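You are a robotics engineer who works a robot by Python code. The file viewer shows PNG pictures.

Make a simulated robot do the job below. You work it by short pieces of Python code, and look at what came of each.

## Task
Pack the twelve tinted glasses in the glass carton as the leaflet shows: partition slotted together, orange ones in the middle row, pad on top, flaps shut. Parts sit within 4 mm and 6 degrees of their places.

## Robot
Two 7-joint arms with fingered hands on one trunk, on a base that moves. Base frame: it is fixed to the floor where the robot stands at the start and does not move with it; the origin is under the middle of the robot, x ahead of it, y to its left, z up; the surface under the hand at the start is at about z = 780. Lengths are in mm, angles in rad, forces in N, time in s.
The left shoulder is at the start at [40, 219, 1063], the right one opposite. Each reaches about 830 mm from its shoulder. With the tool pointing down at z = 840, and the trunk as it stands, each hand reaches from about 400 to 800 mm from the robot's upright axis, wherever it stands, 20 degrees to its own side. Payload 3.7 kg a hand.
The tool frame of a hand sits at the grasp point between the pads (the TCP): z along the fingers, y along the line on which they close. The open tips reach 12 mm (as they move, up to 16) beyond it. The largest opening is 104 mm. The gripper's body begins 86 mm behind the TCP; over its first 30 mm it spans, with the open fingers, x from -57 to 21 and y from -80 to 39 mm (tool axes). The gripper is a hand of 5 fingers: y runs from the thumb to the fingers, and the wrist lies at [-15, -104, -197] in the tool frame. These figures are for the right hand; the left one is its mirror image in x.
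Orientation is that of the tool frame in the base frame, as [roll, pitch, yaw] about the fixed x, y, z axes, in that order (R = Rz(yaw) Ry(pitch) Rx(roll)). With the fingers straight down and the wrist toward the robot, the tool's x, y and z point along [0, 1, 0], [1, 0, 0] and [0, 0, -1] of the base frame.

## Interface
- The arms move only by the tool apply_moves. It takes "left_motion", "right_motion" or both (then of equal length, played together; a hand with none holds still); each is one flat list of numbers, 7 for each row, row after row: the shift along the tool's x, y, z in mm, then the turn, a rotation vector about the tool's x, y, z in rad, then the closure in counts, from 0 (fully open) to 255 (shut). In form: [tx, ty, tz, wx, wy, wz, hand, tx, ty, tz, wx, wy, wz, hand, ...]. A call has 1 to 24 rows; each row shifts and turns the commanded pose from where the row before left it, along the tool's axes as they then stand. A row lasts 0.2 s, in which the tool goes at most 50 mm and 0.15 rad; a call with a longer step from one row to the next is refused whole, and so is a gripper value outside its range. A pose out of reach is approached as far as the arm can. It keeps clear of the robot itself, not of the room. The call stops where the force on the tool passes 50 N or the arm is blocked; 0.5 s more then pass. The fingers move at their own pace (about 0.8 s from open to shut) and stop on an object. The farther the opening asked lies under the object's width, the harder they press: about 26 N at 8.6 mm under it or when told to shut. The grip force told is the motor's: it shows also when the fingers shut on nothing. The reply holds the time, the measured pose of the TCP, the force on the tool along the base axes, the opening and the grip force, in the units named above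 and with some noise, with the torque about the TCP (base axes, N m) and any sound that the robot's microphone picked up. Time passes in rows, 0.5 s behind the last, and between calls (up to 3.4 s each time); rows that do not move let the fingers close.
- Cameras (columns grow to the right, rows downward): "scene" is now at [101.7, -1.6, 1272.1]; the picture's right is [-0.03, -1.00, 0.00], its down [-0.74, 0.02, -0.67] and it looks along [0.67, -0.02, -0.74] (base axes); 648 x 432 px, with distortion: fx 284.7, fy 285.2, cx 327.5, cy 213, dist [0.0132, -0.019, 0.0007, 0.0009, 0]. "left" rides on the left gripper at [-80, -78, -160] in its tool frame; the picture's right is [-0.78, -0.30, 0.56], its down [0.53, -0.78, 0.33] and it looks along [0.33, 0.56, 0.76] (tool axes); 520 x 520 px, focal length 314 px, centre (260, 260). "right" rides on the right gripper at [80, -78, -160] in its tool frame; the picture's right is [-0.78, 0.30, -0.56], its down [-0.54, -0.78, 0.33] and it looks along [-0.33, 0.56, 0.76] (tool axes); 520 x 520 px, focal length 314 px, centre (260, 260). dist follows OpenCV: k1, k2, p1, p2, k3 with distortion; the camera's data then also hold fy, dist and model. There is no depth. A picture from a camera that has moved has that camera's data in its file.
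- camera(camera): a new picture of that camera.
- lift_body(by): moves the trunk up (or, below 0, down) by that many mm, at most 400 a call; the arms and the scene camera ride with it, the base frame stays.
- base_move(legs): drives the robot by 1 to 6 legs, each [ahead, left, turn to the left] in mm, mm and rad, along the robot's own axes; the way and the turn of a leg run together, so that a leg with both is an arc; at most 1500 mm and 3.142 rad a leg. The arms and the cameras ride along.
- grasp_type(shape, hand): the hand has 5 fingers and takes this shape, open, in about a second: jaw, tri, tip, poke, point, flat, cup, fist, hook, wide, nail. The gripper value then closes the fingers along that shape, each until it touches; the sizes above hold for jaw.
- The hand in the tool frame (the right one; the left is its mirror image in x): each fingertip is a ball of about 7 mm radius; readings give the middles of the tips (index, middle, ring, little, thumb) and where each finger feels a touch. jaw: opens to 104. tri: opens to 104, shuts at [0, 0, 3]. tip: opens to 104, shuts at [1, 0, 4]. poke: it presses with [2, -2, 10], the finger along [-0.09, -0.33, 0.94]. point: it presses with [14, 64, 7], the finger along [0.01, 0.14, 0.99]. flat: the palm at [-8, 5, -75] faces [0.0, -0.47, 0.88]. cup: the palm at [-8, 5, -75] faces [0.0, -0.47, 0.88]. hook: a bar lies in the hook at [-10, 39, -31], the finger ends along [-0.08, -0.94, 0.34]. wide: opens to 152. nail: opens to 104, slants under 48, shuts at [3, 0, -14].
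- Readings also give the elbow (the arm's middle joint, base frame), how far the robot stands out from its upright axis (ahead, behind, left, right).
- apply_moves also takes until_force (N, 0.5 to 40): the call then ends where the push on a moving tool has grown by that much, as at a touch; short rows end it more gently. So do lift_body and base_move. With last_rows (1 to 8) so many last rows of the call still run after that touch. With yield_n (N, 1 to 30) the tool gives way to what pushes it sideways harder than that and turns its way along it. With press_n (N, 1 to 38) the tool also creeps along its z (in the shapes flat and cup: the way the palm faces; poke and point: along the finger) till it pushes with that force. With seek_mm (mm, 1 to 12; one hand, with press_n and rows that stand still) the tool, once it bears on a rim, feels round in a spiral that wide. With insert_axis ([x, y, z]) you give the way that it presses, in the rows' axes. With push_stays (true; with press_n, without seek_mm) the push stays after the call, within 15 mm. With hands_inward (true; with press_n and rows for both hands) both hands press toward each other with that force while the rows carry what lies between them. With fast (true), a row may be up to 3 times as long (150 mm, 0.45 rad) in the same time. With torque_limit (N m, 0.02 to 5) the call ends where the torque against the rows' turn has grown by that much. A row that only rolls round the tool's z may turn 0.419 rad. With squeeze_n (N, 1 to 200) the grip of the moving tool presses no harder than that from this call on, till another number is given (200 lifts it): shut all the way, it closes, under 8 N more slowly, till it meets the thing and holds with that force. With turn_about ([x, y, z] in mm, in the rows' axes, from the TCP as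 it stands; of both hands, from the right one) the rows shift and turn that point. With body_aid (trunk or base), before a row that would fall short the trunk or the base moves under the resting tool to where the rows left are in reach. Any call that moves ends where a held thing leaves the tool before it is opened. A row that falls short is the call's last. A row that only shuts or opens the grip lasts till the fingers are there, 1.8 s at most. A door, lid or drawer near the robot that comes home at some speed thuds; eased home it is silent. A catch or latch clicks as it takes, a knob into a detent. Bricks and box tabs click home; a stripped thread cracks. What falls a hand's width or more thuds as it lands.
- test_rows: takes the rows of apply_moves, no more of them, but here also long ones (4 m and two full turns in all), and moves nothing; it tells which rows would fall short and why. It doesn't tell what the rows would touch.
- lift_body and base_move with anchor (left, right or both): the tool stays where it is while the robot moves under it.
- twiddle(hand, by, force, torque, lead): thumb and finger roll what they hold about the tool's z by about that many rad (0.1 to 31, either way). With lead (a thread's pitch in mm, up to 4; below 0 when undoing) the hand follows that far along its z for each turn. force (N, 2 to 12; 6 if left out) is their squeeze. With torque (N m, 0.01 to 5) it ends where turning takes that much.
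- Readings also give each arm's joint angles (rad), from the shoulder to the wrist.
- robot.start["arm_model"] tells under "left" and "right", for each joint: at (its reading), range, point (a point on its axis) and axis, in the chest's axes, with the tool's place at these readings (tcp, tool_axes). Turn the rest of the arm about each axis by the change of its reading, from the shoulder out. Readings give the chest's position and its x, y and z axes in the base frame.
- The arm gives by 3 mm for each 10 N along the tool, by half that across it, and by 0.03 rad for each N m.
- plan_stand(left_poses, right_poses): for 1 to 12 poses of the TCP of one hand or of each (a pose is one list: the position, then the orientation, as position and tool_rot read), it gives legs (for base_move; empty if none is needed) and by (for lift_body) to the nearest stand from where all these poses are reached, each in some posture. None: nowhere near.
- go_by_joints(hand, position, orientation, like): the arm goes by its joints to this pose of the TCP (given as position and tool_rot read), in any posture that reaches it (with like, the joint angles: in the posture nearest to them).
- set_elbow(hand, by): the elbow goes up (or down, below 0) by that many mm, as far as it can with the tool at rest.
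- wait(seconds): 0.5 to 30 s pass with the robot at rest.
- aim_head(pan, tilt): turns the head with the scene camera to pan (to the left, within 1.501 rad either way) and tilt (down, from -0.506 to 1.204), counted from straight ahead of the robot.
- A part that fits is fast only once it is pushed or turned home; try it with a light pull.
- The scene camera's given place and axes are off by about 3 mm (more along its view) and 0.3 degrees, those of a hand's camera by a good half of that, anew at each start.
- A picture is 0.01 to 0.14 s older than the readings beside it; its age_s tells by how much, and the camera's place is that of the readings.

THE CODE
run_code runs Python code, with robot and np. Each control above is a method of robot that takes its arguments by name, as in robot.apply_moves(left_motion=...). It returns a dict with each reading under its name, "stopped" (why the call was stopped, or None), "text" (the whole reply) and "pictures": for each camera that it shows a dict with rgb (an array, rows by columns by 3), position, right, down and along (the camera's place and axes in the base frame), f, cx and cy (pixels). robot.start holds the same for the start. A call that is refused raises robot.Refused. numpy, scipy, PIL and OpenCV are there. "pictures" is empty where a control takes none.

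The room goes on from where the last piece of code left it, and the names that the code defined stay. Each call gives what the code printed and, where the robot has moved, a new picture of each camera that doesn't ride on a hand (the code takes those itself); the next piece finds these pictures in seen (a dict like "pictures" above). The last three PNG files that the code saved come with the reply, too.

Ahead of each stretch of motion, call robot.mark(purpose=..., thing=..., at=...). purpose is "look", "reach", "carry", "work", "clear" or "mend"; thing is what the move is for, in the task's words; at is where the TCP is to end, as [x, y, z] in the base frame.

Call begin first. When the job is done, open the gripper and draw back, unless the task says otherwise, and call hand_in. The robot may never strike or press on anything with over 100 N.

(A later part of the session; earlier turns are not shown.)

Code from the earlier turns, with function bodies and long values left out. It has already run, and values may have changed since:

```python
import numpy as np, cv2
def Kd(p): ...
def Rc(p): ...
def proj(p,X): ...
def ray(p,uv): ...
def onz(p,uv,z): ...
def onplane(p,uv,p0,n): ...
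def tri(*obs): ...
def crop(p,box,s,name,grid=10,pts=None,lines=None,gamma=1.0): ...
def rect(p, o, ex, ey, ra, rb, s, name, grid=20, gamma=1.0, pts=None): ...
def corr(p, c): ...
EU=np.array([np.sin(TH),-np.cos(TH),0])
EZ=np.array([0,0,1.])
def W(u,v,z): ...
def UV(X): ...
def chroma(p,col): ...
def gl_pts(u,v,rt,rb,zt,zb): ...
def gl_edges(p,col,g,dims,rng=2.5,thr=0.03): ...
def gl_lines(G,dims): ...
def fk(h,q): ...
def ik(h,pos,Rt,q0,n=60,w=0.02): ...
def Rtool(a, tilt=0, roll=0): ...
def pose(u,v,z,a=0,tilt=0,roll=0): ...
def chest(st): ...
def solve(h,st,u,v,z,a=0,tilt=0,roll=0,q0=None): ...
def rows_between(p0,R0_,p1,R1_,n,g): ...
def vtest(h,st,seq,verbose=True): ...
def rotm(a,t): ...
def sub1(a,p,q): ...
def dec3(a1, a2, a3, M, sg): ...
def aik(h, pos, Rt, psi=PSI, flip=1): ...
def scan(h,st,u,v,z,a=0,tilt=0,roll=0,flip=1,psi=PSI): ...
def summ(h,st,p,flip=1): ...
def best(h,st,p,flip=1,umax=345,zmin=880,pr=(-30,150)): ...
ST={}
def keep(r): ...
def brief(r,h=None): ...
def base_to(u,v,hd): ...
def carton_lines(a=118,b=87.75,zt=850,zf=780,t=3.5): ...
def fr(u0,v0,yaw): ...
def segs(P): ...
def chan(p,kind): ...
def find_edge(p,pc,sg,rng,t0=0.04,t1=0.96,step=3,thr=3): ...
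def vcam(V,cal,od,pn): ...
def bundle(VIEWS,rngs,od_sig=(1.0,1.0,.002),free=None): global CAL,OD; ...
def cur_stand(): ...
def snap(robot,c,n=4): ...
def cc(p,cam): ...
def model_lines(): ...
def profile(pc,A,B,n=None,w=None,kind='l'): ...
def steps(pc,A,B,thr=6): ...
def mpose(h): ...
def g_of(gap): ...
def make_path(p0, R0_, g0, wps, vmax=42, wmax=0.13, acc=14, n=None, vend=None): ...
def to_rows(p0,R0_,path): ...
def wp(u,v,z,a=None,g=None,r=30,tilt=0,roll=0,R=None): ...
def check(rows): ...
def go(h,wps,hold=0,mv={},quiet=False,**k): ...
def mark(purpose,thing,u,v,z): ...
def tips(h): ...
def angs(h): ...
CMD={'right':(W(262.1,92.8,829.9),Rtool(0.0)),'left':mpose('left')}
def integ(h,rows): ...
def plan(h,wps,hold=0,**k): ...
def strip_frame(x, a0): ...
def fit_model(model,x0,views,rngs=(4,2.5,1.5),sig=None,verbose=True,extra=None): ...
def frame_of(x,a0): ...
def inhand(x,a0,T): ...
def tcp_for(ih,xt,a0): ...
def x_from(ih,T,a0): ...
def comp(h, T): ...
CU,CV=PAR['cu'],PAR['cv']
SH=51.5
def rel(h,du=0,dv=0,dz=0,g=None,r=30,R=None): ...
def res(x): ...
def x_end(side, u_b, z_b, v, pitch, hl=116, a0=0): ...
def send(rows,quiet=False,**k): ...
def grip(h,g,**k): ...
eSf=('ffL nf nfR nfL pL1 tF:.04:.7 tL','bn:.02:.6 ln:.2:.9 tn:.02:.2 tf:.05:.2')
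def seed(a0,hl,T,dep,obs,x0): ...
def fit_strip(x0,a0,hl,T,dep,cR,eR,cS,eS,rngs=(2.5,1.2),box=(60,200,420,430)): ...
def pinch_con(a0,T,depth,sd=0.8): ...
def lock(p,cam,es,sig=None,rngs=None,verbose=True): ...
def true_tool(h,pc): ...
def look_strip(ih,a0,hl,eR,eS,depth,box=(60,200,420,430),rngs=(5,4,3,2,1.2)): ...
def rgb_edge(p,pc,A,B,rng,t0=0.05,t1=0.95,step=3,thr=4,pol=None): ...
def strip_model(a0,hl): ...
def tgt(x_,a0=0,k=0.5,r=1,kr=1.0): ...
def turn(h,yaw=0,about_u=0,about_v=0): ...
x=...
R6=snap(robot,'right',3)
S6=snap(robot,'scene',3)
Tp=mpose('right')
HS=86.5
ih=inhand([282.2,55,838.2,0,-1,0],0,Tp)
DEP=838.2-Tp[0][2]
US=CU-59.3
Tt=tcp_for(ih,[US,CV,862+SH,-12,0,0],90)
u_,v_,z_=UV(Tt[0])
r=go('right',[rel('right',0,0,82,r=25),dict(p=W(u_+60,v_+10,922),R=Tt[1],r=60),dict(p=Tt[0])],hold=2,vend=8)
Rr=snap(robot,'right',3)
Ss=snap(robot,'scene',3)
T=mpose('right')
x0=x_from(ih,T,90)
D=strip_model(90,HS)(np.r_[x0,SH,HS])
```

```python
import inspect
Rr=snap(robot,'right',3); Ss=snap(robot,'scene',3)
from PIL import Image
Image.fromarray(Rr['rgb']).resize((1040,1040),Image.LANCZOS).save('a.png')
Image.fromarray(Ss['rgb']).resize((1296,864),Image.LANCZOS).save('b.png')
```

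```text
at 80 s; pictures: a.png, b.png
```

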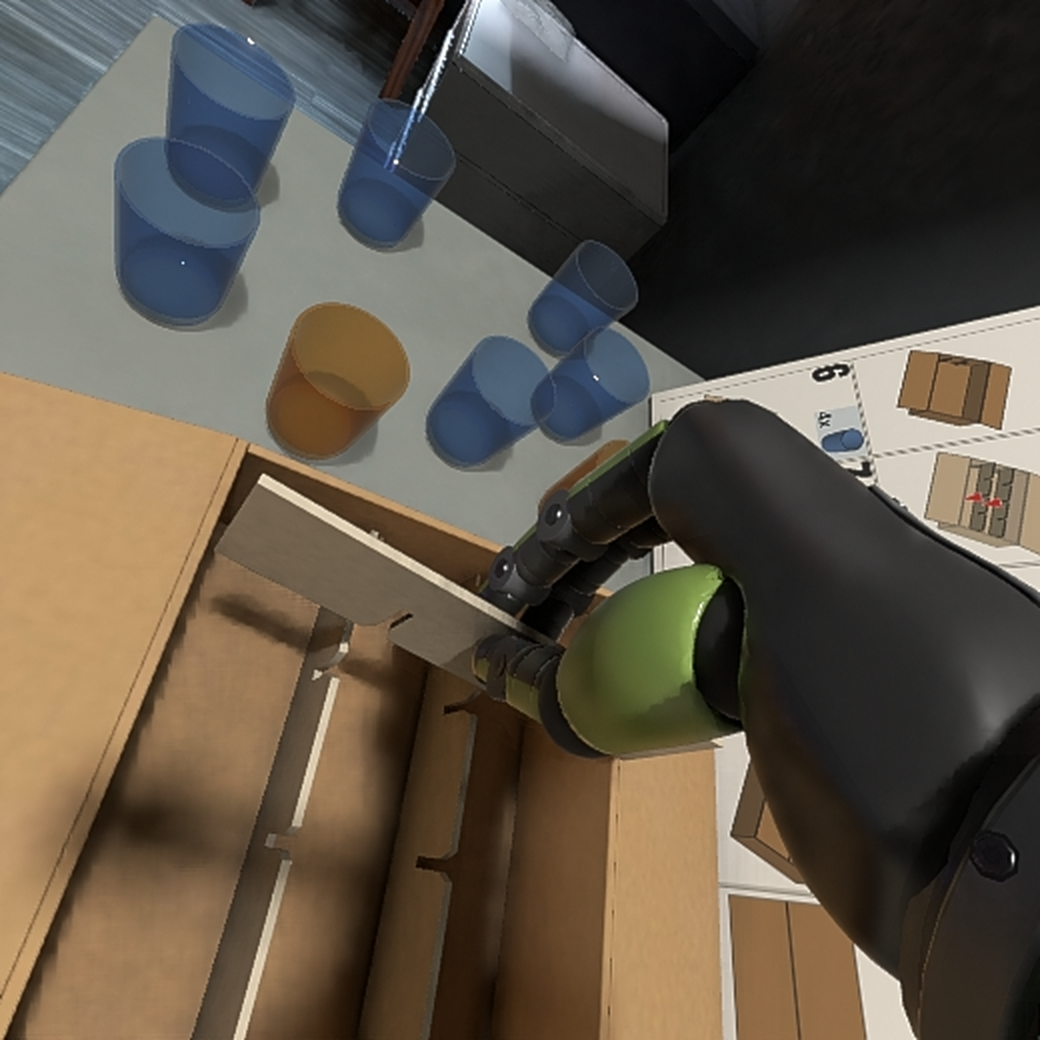

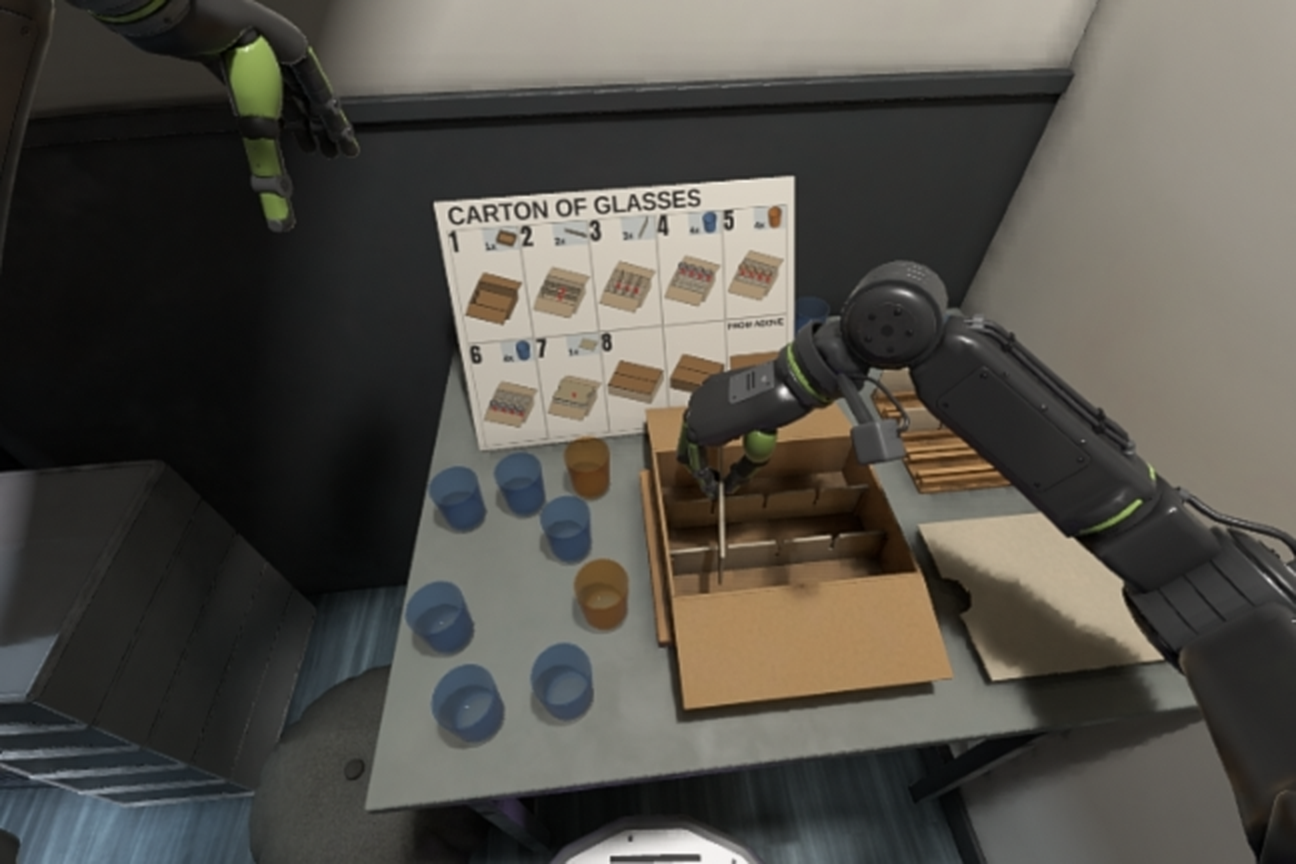

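```python
eR=('rimN:0.03:0.6 rimL:0.03:0.6 rimF:0.4:0.75 nfL:0.4:0.95 ff:0.45:0.75 tL:0.02:0.5 tF:0.02:0.2 flF:0.35:0.6','tn:0.02:0.45 tf:0.02:0.45 bn:0.02:0.27 bn:0.4:0.5 le:0.3:0.7 ln:0.1:0.9')
eS=('rimN rimL:0.05:0.9 rimR:0.05:0.6 nf nfL nfR tF:0.02:0.9 tL:0.02:0.7 pN:0.05:0.6 pL1 pL2','tn:0.03:0.4 tf:0.03:0.4 le:0.3:0.7')
x,T,cR,cS=look_strip(ih,90,HS,eR,eS,DEP,box=(80,200,380,440))
```

```text
lock R [-1.41 -0.76 -1.62] [-1.37 -0.41 -0.5 ]  rimN:0.0 rimL:-0.1 rimF:-0.3 nfL:-0.1 ff:-0.1 tL:0.2 tF:-0.1 flF:-0.2
lock S [ 0.47  0.04 -0.09] [-0.27 -0.45 -0.23]  rimN:0.3 rimL:0.0 rimR:-1.0 nf:0.1 nfL:0.4 nfR:-0.2 tF:0.1 tL:-0.2 pN:0.0 pL1:-0.2 pL2:-0.0
true tcp [-65.25  -5.97 907.01] cmd [-63.64  -4.19 906.71] pred [-64.56  -5.54 913.8  -11.74  -0.16  -0.02]
 tn:0.1(30) tf:0.2(30) bn:-0.2(18) bn:0.1(7) le:0.1(3) ln:-0.0(10) tn:0.2(8) tf:0.5(8) le:-0.1(3) [-1.24 -1.37]
fit [-65.77  -3.29 914.96 -10.08  -1.46   0.64  51.51  86.5 ] sd [0.19 0.21 0.33 0.13 0.18 0.17 0.3  0.2 ]
  end [-80.9  -88.45 915.92] [-79.71 -89.24 864.43]
  end [-50.63  81.87 913.99] [-49.44  81.07 862.5 ]
at 80 s; pictures: a.png, b.png
```

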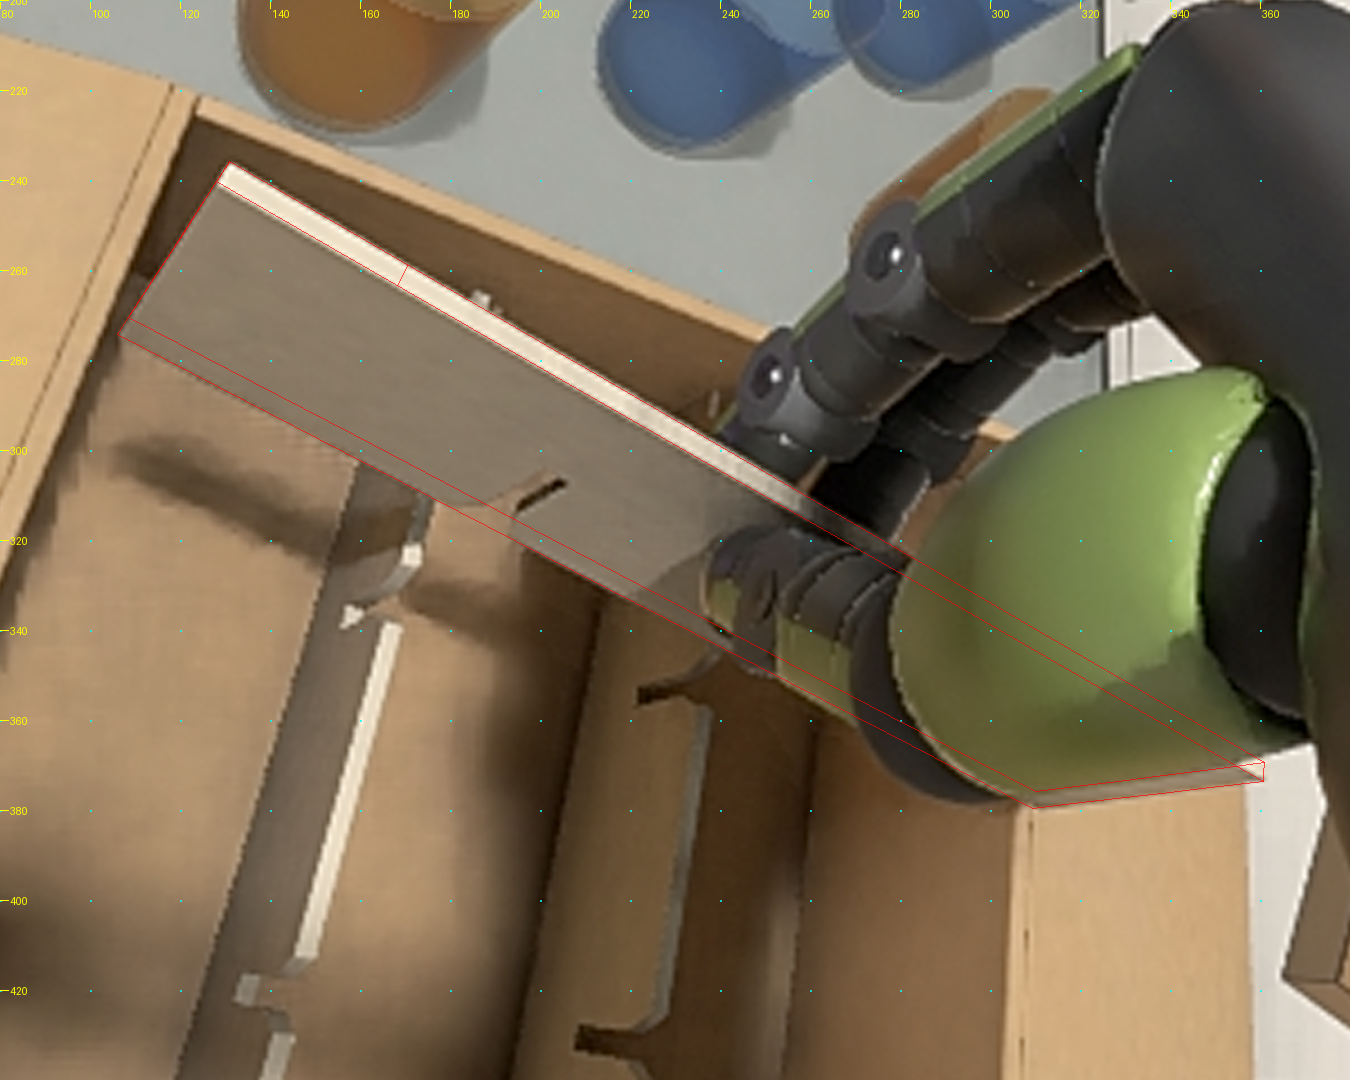

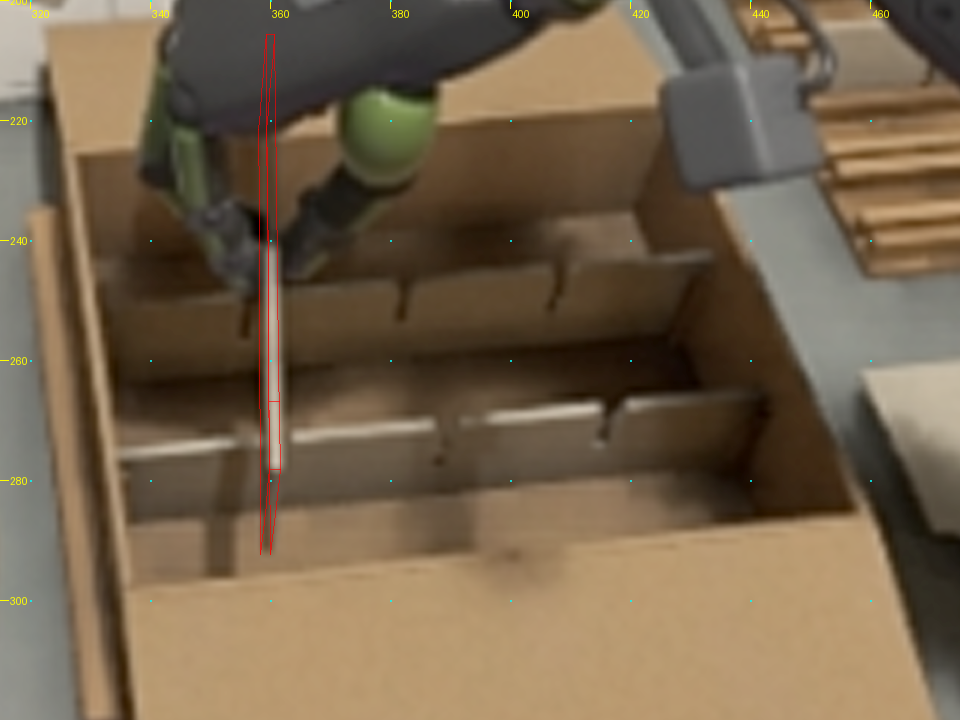

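```python
ih=inhand(x,90,T); print(ih)
zt=841+SH
mark('carry','short partition strip',US,CV,zt-7.5)
w1=tgt([US,CV,zt+6,-11,0,0],90,k=0.7,r=4); w2=tgt([US,CV,zt,-5,0,0],90,k=0.7)
print(UV(w1['p']),UV(w2['p']))
r=go('right',[w1,w2],mv=dict(until_force=3),vmax=12,acc=6,wmax=0.06)
x,T,cR,cS=look_strip(ih,90,HS,eR,eS,DEP,box=(80,200,380,440))
```

```text
(array([-2.51,  1.14, -7.93]), array([[-1.  ,  0.03, -0.01],
       [ 0.03,  1.  ,  0.04],
       [ 0.01,  0.04, -1.  ]]))
[-61.52  -5.09 890.29] [-61.25  -5.04 884.29]
stopped:  | t 81.9
  right uv [-63.14  -5.1  883.4 ] err [-1.88 -0.06 -0.89] mrad [-1.99  2.14 -1.51] F [-0.39  0.51 -0.3 ] gap 0.2 ff 8.4 elb [ 234. -216.  982.]
  >> right_touch: [[7.8, 0.8, 3.6], [-9.8, 1.0, 2.6], -, -, [1.3, -2.8, 3.3]]
lock R [-0.49 -1.89 -0.4 ] [-1.8   0.56  0.13]  rimN:0.0 rimL:-0.1 rimF:-0.2 nfL:-0.2 ff:-0.1 tL:0.1 tF:-0.0 flF:-0.2
lock S [ 0.47  0.08 -0.03] [-0.39 -0.51 -0.17]  rimN:0.3 rimL:0.0 rimR:-1.1 nf:0.1 nfL:0.4 nfR:-0.3 tF:0.1 tL:-0.2 pN:0.1 pL1:-0.2 pL2:-0.0
true tcp [-64.09  -6.28 884.07] cmd [-61.25  -5.04 884.29] pred [-64.59  -3.74 892.06  -5.42   0.21   0.1 ]
 tn:0.2(30) tf:0.2(30) bn:-0.1(16) bn:0.1(7) le:0.1(3) ln:0.0(10) tn:0.2(9) tf:0.4(8) le:-0.2(3) [ 1.04 -0.48]
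fit [-62.05  -4.16 891.51  -5.23  -0.09   0.11  51.52  86.5 ] sd [0.19 0.21 0.32 0.13 0.18 0.19 0.3  0.2 ]
  end [-69.94 -90.3  891.68] [-69.87 -90.41 840.16]
  end [-54.16  81.98 891.34] [-54.1   81.87 839.82]
at 82 s; pictures: scene, a.png, b.png
```

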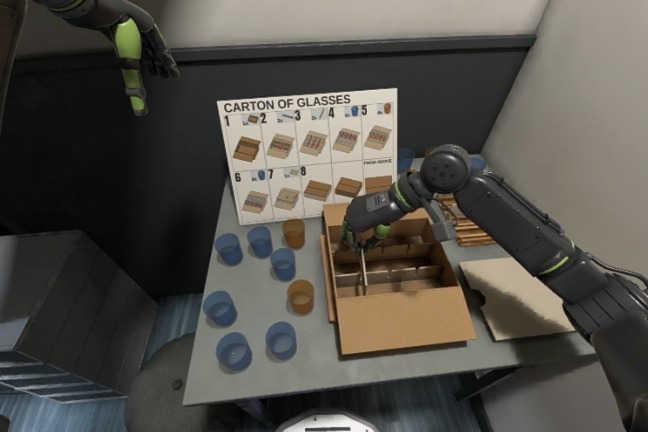

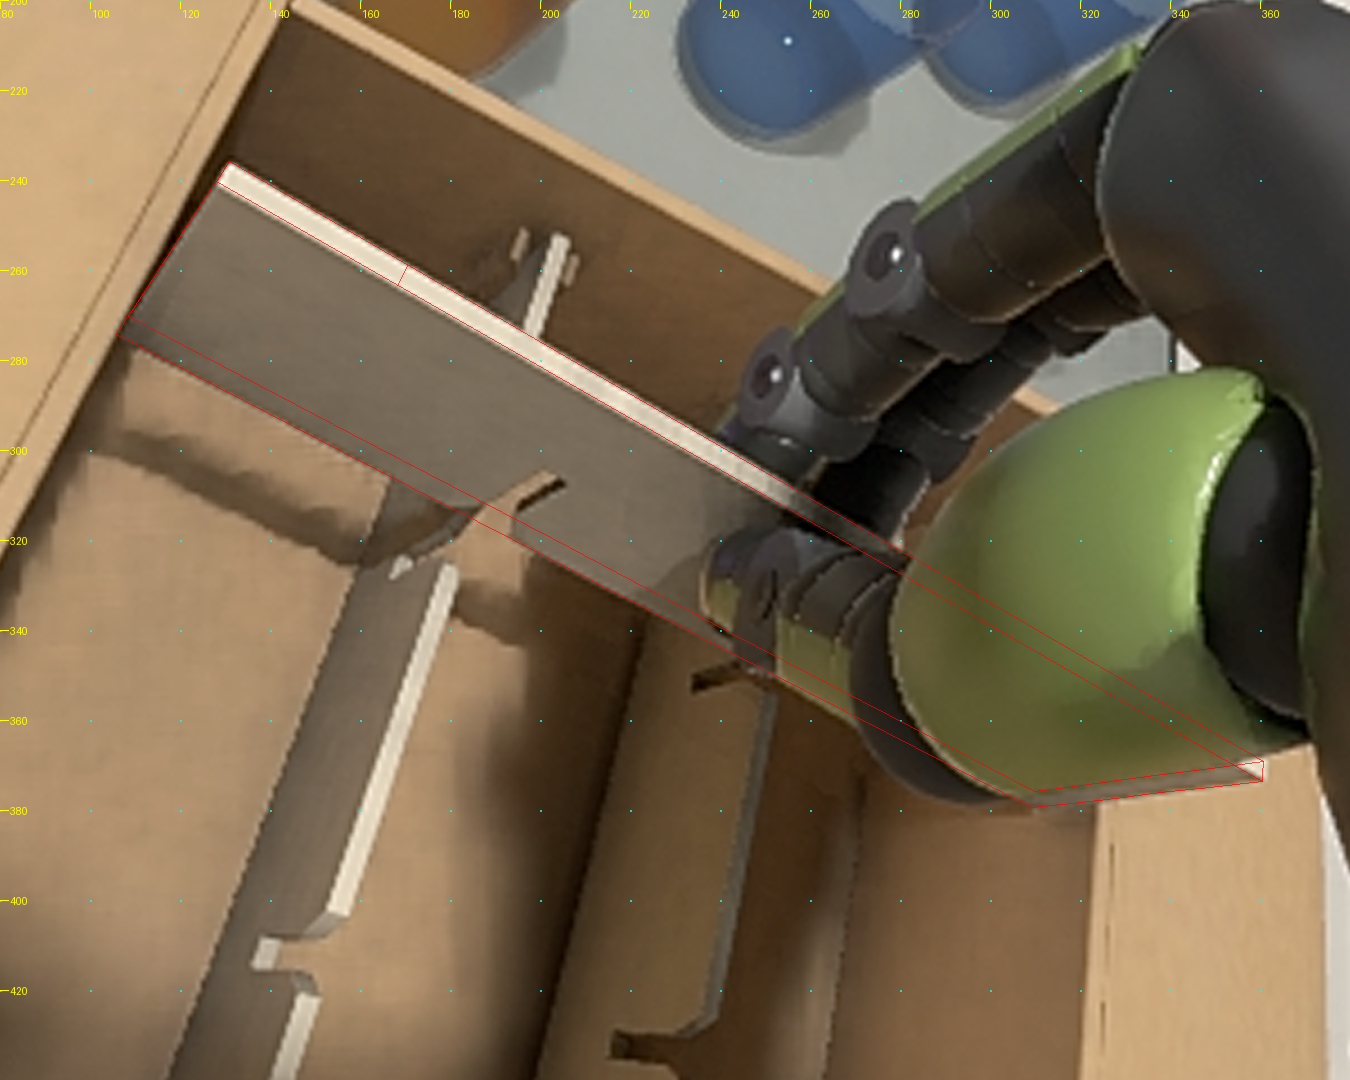

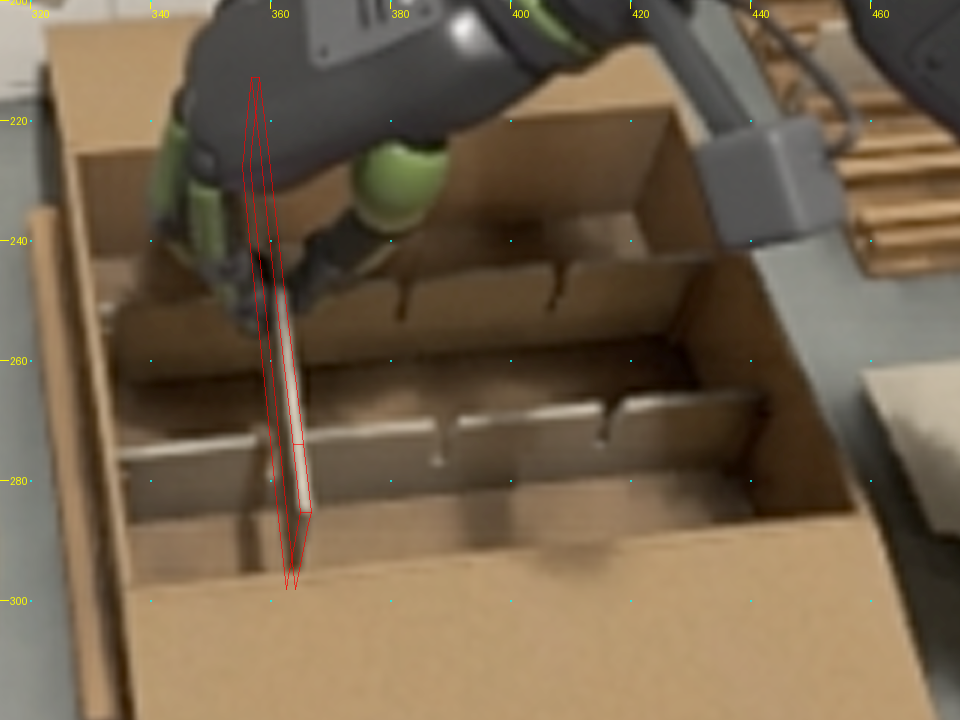

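```python
ih2=inhand(x,90,T); print(ih2[0],ih[0])
ih=((ih[0]+ih2[0])/2,ih2[1])
print(x_from(ih,T,90))
zt=833+SH
mark('carry','short partition strip',US,CV,zt-7.5)
w1=tgt([US,CV+0.1,zt+5.5,-0.5,0,0],90,k=1,r=2); w2=tgt([US,CV+0.1,zt,0,0,0],90,k=1)
print(UV(CMD['right'][0]),UV(w1['p']),UV(w2['p']))
r=go('right',[w1,w2],mv=dict(until_force=3),vmax=8,acc=5,wmax=0.05)
x,T,cR,cS=look_strip(ih,90,HS,eR,eS,DEP,box=(80,200,380,440))
def longs():
    L=[]
    for v in (CV-29.6,CV+29.6):
        for dv in(-1.5,1.5):
            us=[CU-116]+[CU+k*59.3+s*4.7 for k in(-1,0,1) for s in(-1,1)]+[CU+116]
            for i in range(0,8,2): L.append((W(us[i],v+dv,834.6),W(us[i+1],v+dv,834.6)))
        for k in(-1,0,1):
            for s in(-1,1): L.append((W(CU+k*59.3+s*1.9,v-1.5,828),W(CU+k*59.3+s*1.9,v-1.5,808.8)))
    return L
crop(cR,(130,270,260,400),9,'c.png',lines=longs(),gamma=0.8,grid=20)
```

```text
[-2.41 -1.46 -7.49] [-2.51  1.14 -7.93]
[-63.32  -3.95 891.79  -5.23  -0.09   0.11]
[-61.25  -5.04 884.29] [-60.68  -4.8  882.5 ] [-60.66  -4.8  877.  ]
stopped:  | t 83.0
  right uv [-60.38  -3.91 876.8 ] err [ 0.28  0.89 -0.2 ] mrad [-6.23 -1.48 -0.83] F [-0.32  0.39 -0.5 ] gap 0.2 ff 7.9 elb [ 231. -212.  982.]
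  >> right_touch: [[8.3, -0.2, 3.9], [-9.4, 1.5, 3.4], -, -, [0.2, -2.3, 3.0]]
lock R [-0.45 -1.77 -0.36] [-1.54 -0.44 -0.92]  rimN:-0.0 rimL:-0.1 rimF:-0.2 nfL:-0.2 ff:-0.0 tL:0.1 tF:-0.0 flF:-0.3
lock S [ 0.44  0.05 -0.09] [-0.23 -0.38 -0.09]  rimN:0.3 rimL:0.1 rimR:-1.0 nf:0.1 nfL:0.4 nfR:-0.3 tF:0.1 tL:-0.1 pN:0.0 pL1:-0.2 pL2:0.1
true tcp [-61.16  -5.21 877.35] cmd [-60.66  -4.8  877.  ] pred [-60.64  -2.8  885.06   0.11  -0.24   0.25]
 tn:0.1(30) tf:0.2(30) bn:-0.1(15) bn:0.2(7) le:0.0(3) ln:-0.0(11) tn:0.2(8) tf:0.4(8) le:-0.2(3) [-0.04 -1.03]
fit [-60.93  -3.51 885.07   2.77  -1.83   1.71  51.51  86.5 ] sd [0.18 0.21 0.32 0.14 0.18 0.18 0.3  0.2 ]
  end [-56.75 -89.87 887.65] [-55.03 -91.33 836.19]
  end [-65.11  82.85 882.49] [-63.39  81.4  831.04]
at 83 s; pictures: scene, a.png, b.png, c.png
```

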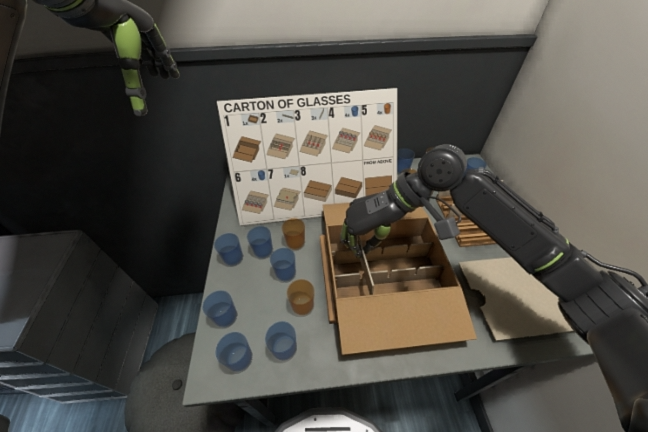

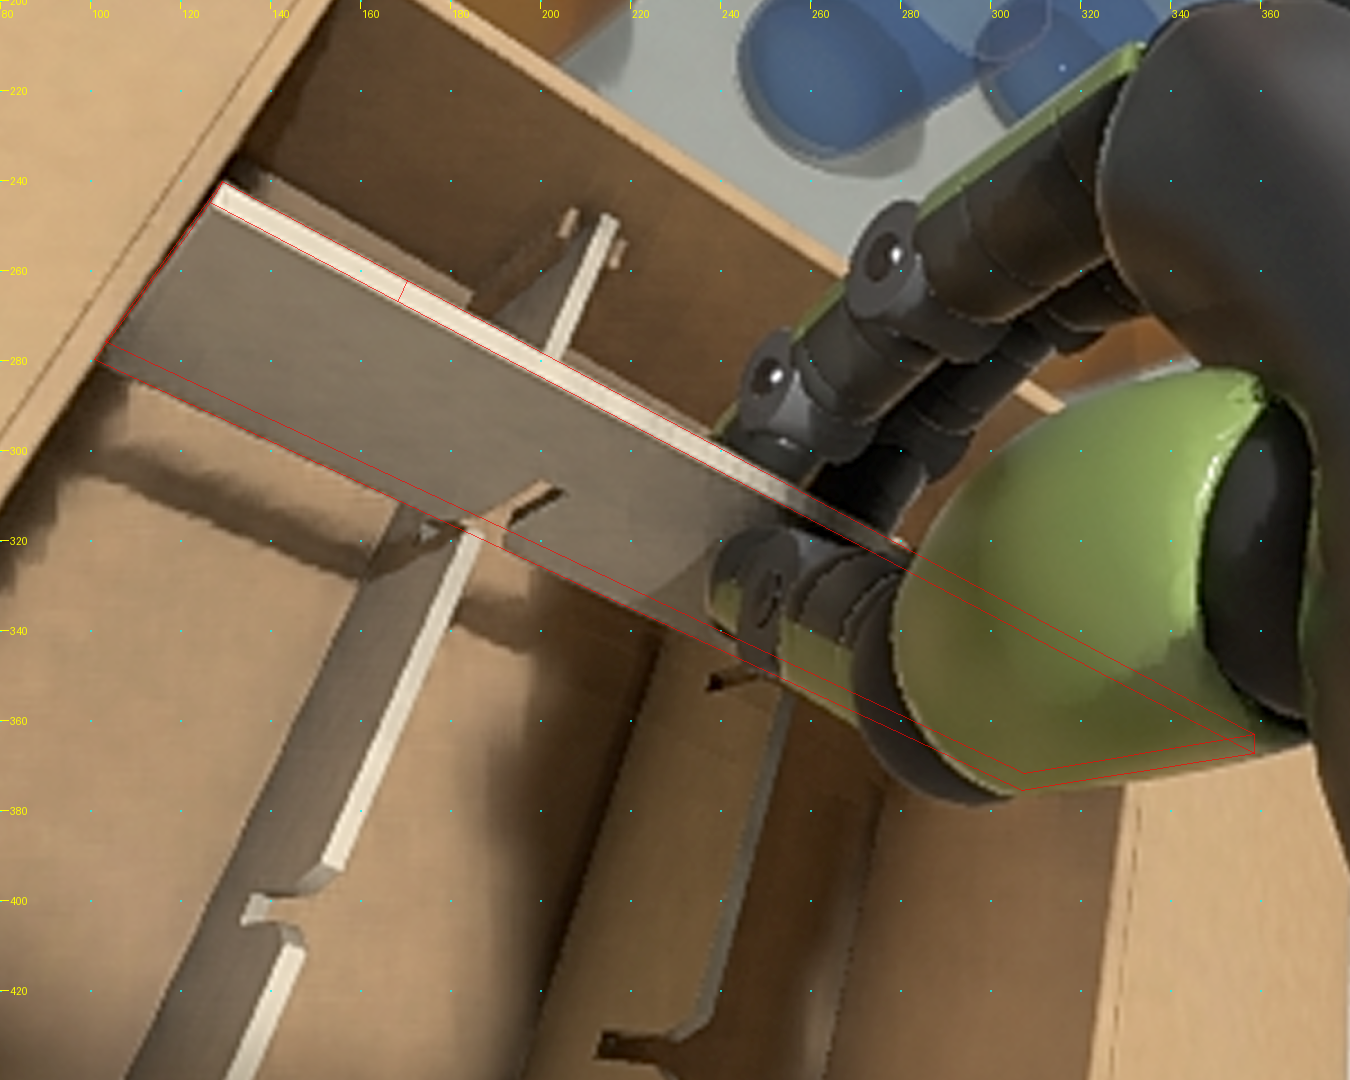

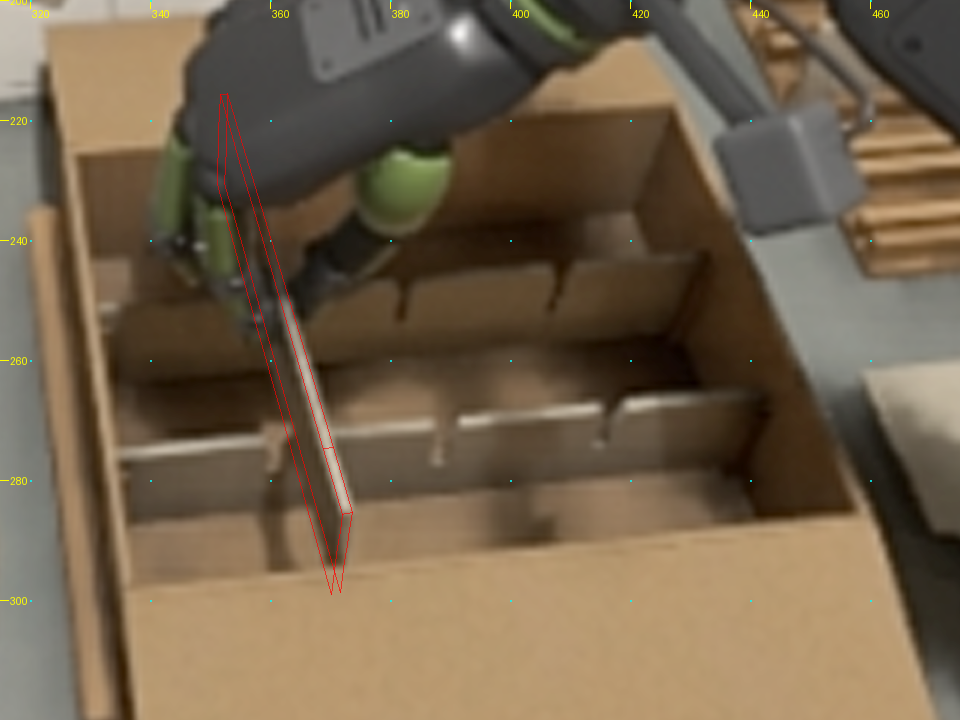

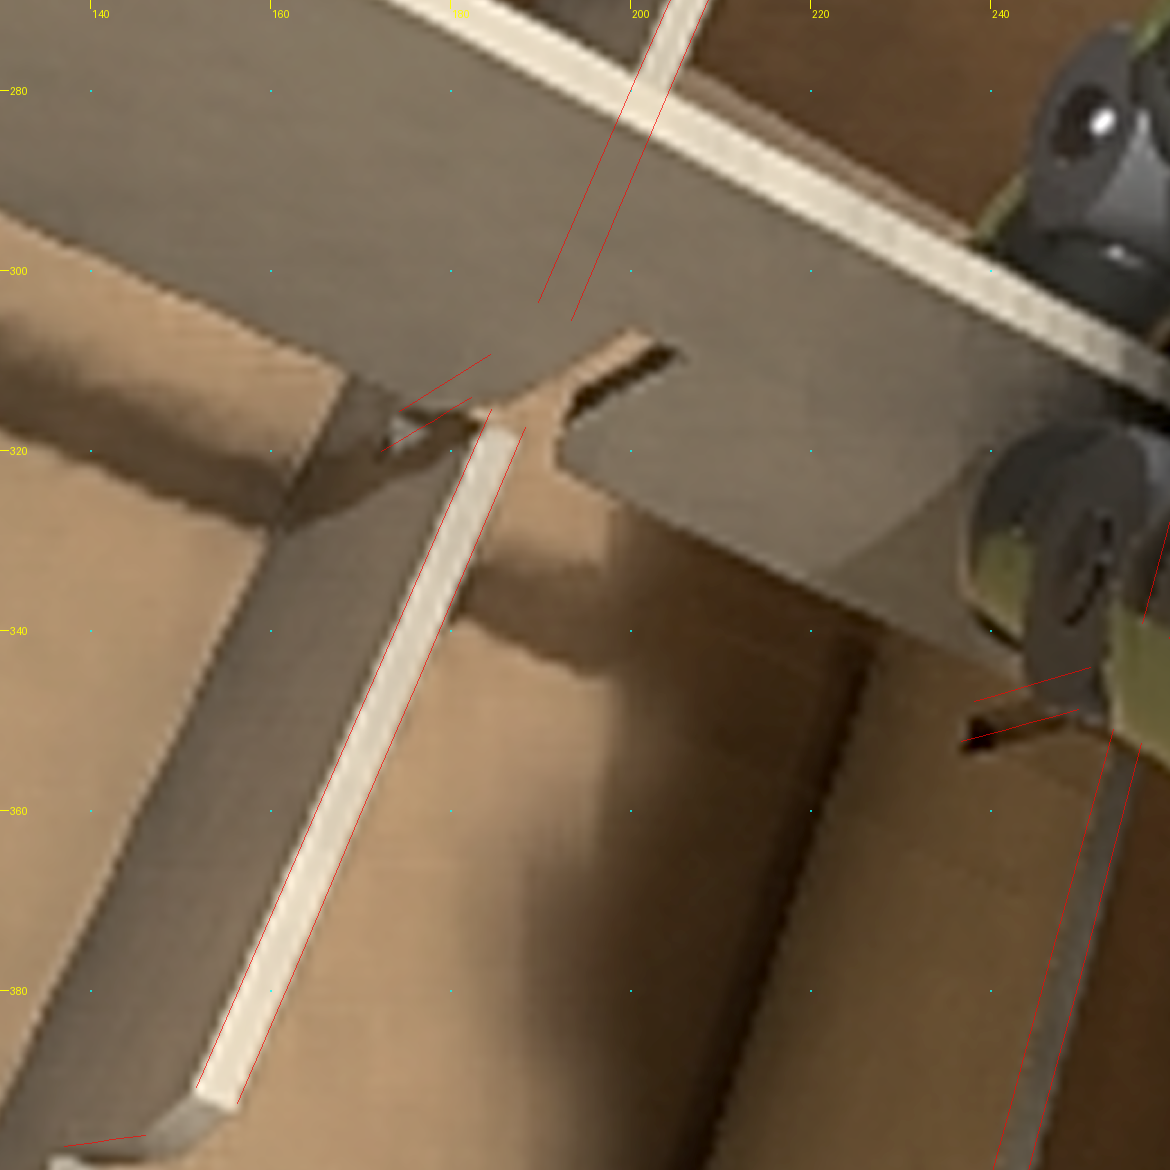

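```python
ih=inhand(x,90,T); print(ih[0])
US1=-62.1
zt=885.3
mark('carry','short partition strip',US1,CV,zt-7.5)
w1=tgt([US1,CV+0.6,zt,0,0,0],90,k=1)
print(UV(CMD['right'][0]),UV(w1['p']))
r=go('right',[w1],mv=dict(until_force=3),vmax=8,acc=5,wmax=0.03)
x,T,cR,cS=look_strip(ih,90,HS,eR,eS,DEP,box=(80,200,380,440))
crop(cR,(130,270,260,400),9,'c.png',lines=longs(),gamma=0.8,grid=20)
```

```text
[-1.74  0.12 -7.72]
[-60.66  -4.8  877.  ] [-62.16  -4.21 877.2 ]
stopped:  | t 84.2
  right uv [-64.36  -3.78 876.2 ] err [-2.2   0.43 -1.  ] mrad [-5.4  -0.52  0.83] F [-0.51  0.43 -0.5 ] gap 0.2 ff 7.8 elb [ 237. -220.  979.]
  >> right_touch: [[7.9, -0.3, 3.9], [-8.7, 1.4, 3.4], -, -, [1.0, -2.0, 2.8]]
lock R [-0.39 -1.7  -0.44] [-1.47  0.48 -1.24]  rimN:-0.0 rimL:-0.1 rimF:-0.2 nfL:-0.1 ff:0.0 tL:0.0 tF:-0.0 flF:-0.2
lock S [ 0.45  0.04 -0.12] [-0.29 -0.37 -0.2 ]  rimN:0.3 rimL:0.1 rimR:-0.8 nf:0.1 nfL:0.4 nfR:-0.3 tF:0.1 tL:-0.2 pN:0.1 pL1:-0.2 pL2:-0.0
true tcp [-65.14  -4.87 876.91] cmd [-62.16  -4.21 877.2 ] pred [-64.58  -3.43 884.67   0.08   0.06  -0.1 ]
 tn:0.2(30) tf:0.2(30) bn:-0.1(13) bn:0.2(7) le:0.0(3) ln:-0.0(11) tn:0.2(9) tf:0.5(9) le:-0.2(3) [ 1.24 -0.46]
fit [-63.27  -3.4  884.27  -0.81   0.8    0.4   51.51  86.5 ] sd [0.2  0.21 0.32 0.14 0.18 0.19 0.3  0.2 ]
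  end [-64.49 -89.89 884.88] [-65.21 -90.24 833.37]
  end [-62.05  83.09 883.67] [-62.77  82.74 832.16]
at 84 s; pictures: scene, a.png, b.png, c.png
```

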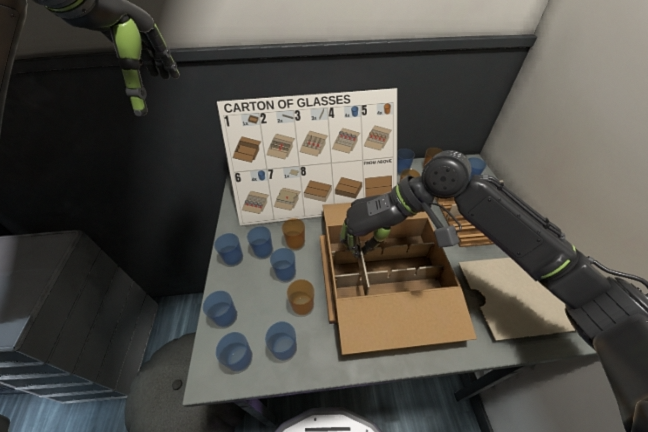

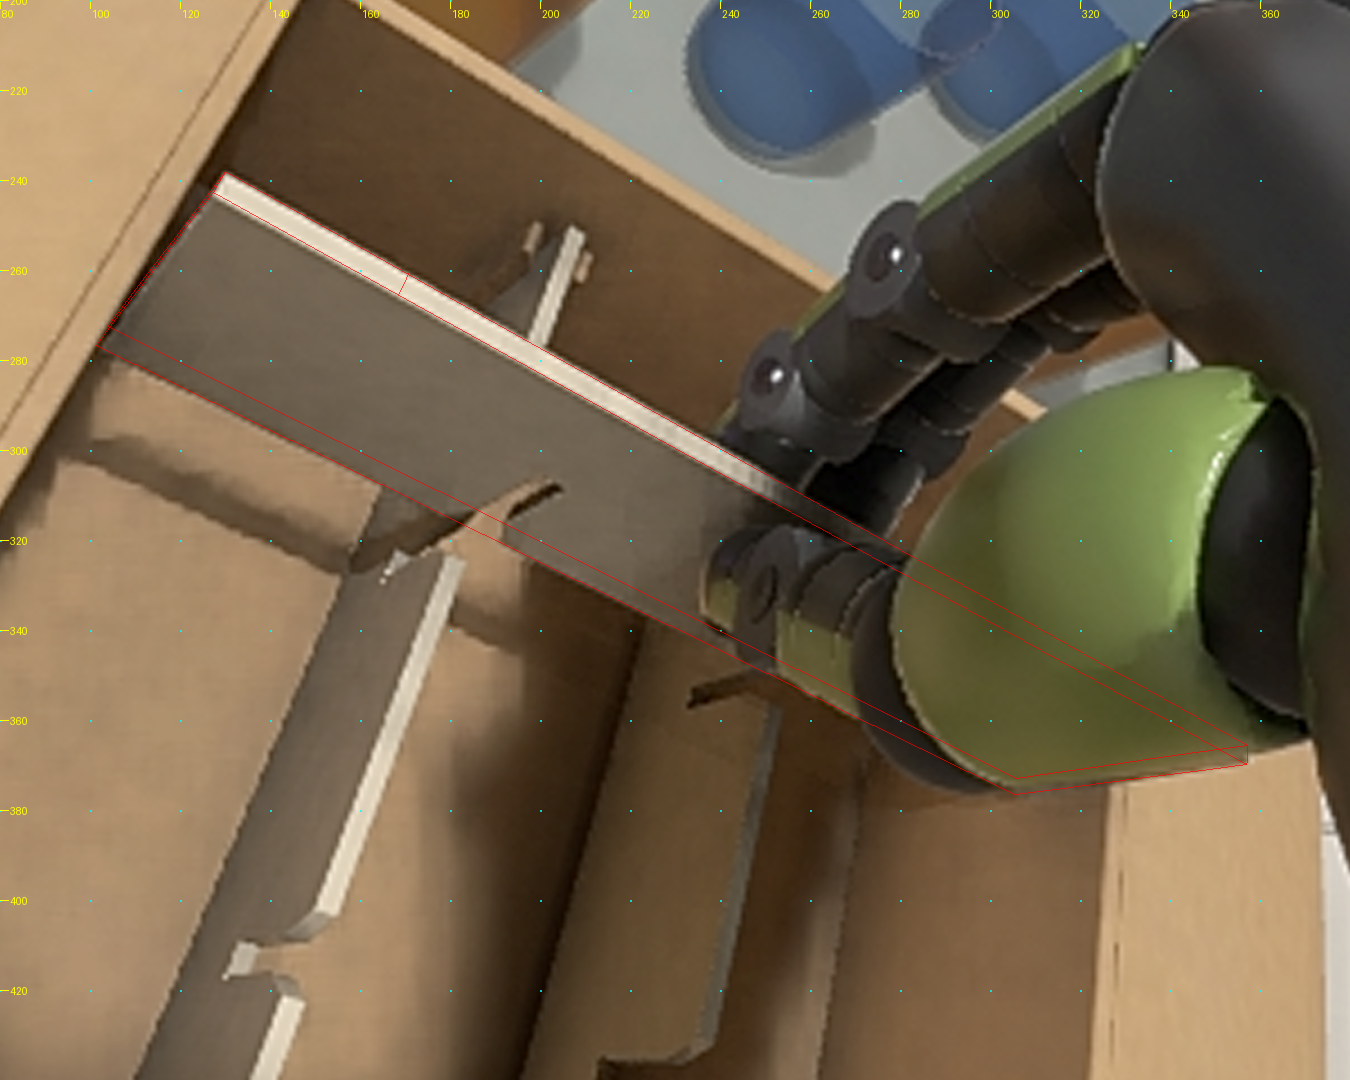

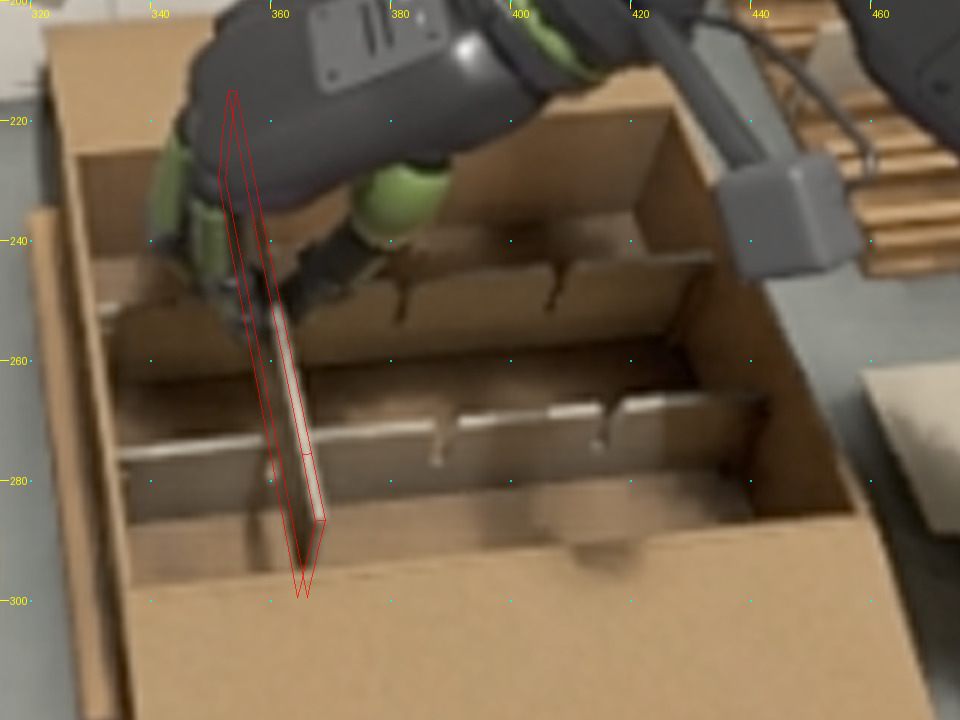

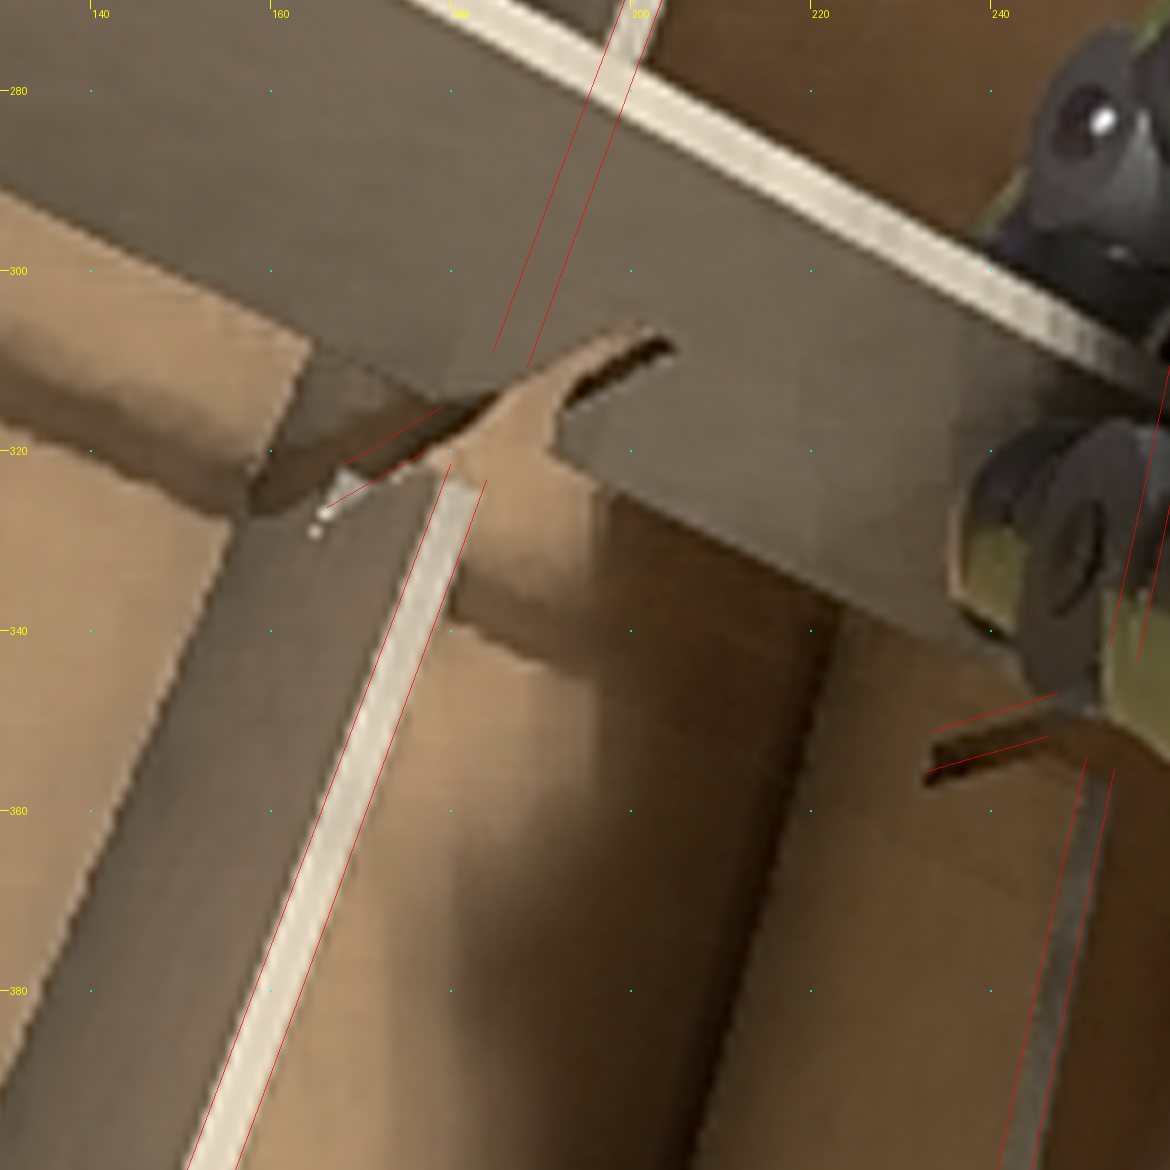

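```python
ih2=inhand(x,90,T); ih=((ih[0]+ih2[0])/2,ih2[1]); print(ih[0])
zt=872
mark('carry','short partition strip',US1,CV,zt-7.5)
w1=tgt([US1,CV+0.35,882,0,0,0.1],90,k=1,r=1); w1['p']-=1.0*EU
w2=dict(w1); w2['p']=w1['p']-10*EZ
print(UV(CMD['right'][0]),UV(w1['p']))
r=go('right',[w1,w2],mv=dict(until_force=3),vmax=5,acc=3,wmax=0.03)
x,T,cR,cS=look_strip(ih,90,HS,eR,eS,DEP,box=(80,200,380,440))
crop(cR,(130,270,260,400),9,'c.png',lines=longs(),gamma=0.8,grid=20)
```

```text
[-1.81 -0.55 -7.56]
[-62.16  -4.21 877.2 ] [-61.21  -4.2  874.7 ]
stopped:  | t 85.4
  right uv [-61.28  -3.8  863.9 ] err [-0.07  0.4  -0.8 ] mrad [-4.26  3.85  4.3 ] F [-0.44  0.31  0.  ] gap 0.2 ff 7.7 elb [ 238. -223.  975.]
  >> right_touch: [[8.1, 0.6, 3.8], [-9.3, 2.0, 4.2], -, -, [1.4, -2.2, 3.2]]
lock R [-1.56 -2.1  -0.62] [-2.41 -0.37 -1.9 ]  rimN:0.0 rimL:-0.1 rimF:-0.2 nfL:-0.2 ff:0.0 tL:0.1 tF:0.0 flF:-0.2
lock S [ 0.46  0.02 -0.12] [-0.29 -0.36 -0.2 ]  rimN:0.3 rimL:0.0 rimR:-1.0 nf:0.1 nfL:0.4 nfR:-0.2 tF:0.1 tL:-0.2 pN:0.0 pL1:-0.2 pL2:-0.0
true tcp [-61.82  -6.1  864.04] cmd [-61.21  -4.2  864.7 ] pred [-60.7   -4.67 871.62   0.21   0.17   0.04]
 tn:0.1(30) tf:0.2(30) bn:-0.2(15) bn:0.1(6) le:-0.1(3) ln:0.2(9) tn:0.4(9) tf:0.2(9) le:-0.1(3) [-0.4  -0.95]
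fit [-61.96  -3.65 871.47   0.12   0.27  -0.1   51.5   86.5 ] sd [0.2  0.21 0.34 0.15 0.18 0.22 0.3  0.2 ]
  end [-61.78 -90.15 871.32] [-62.03 -90.06 819.82]
  end [-62.13  82.85 871.62] [-62.38  82.94 820.12]
at 85 s; pictures: scene, a.png, b.png, c.png
```

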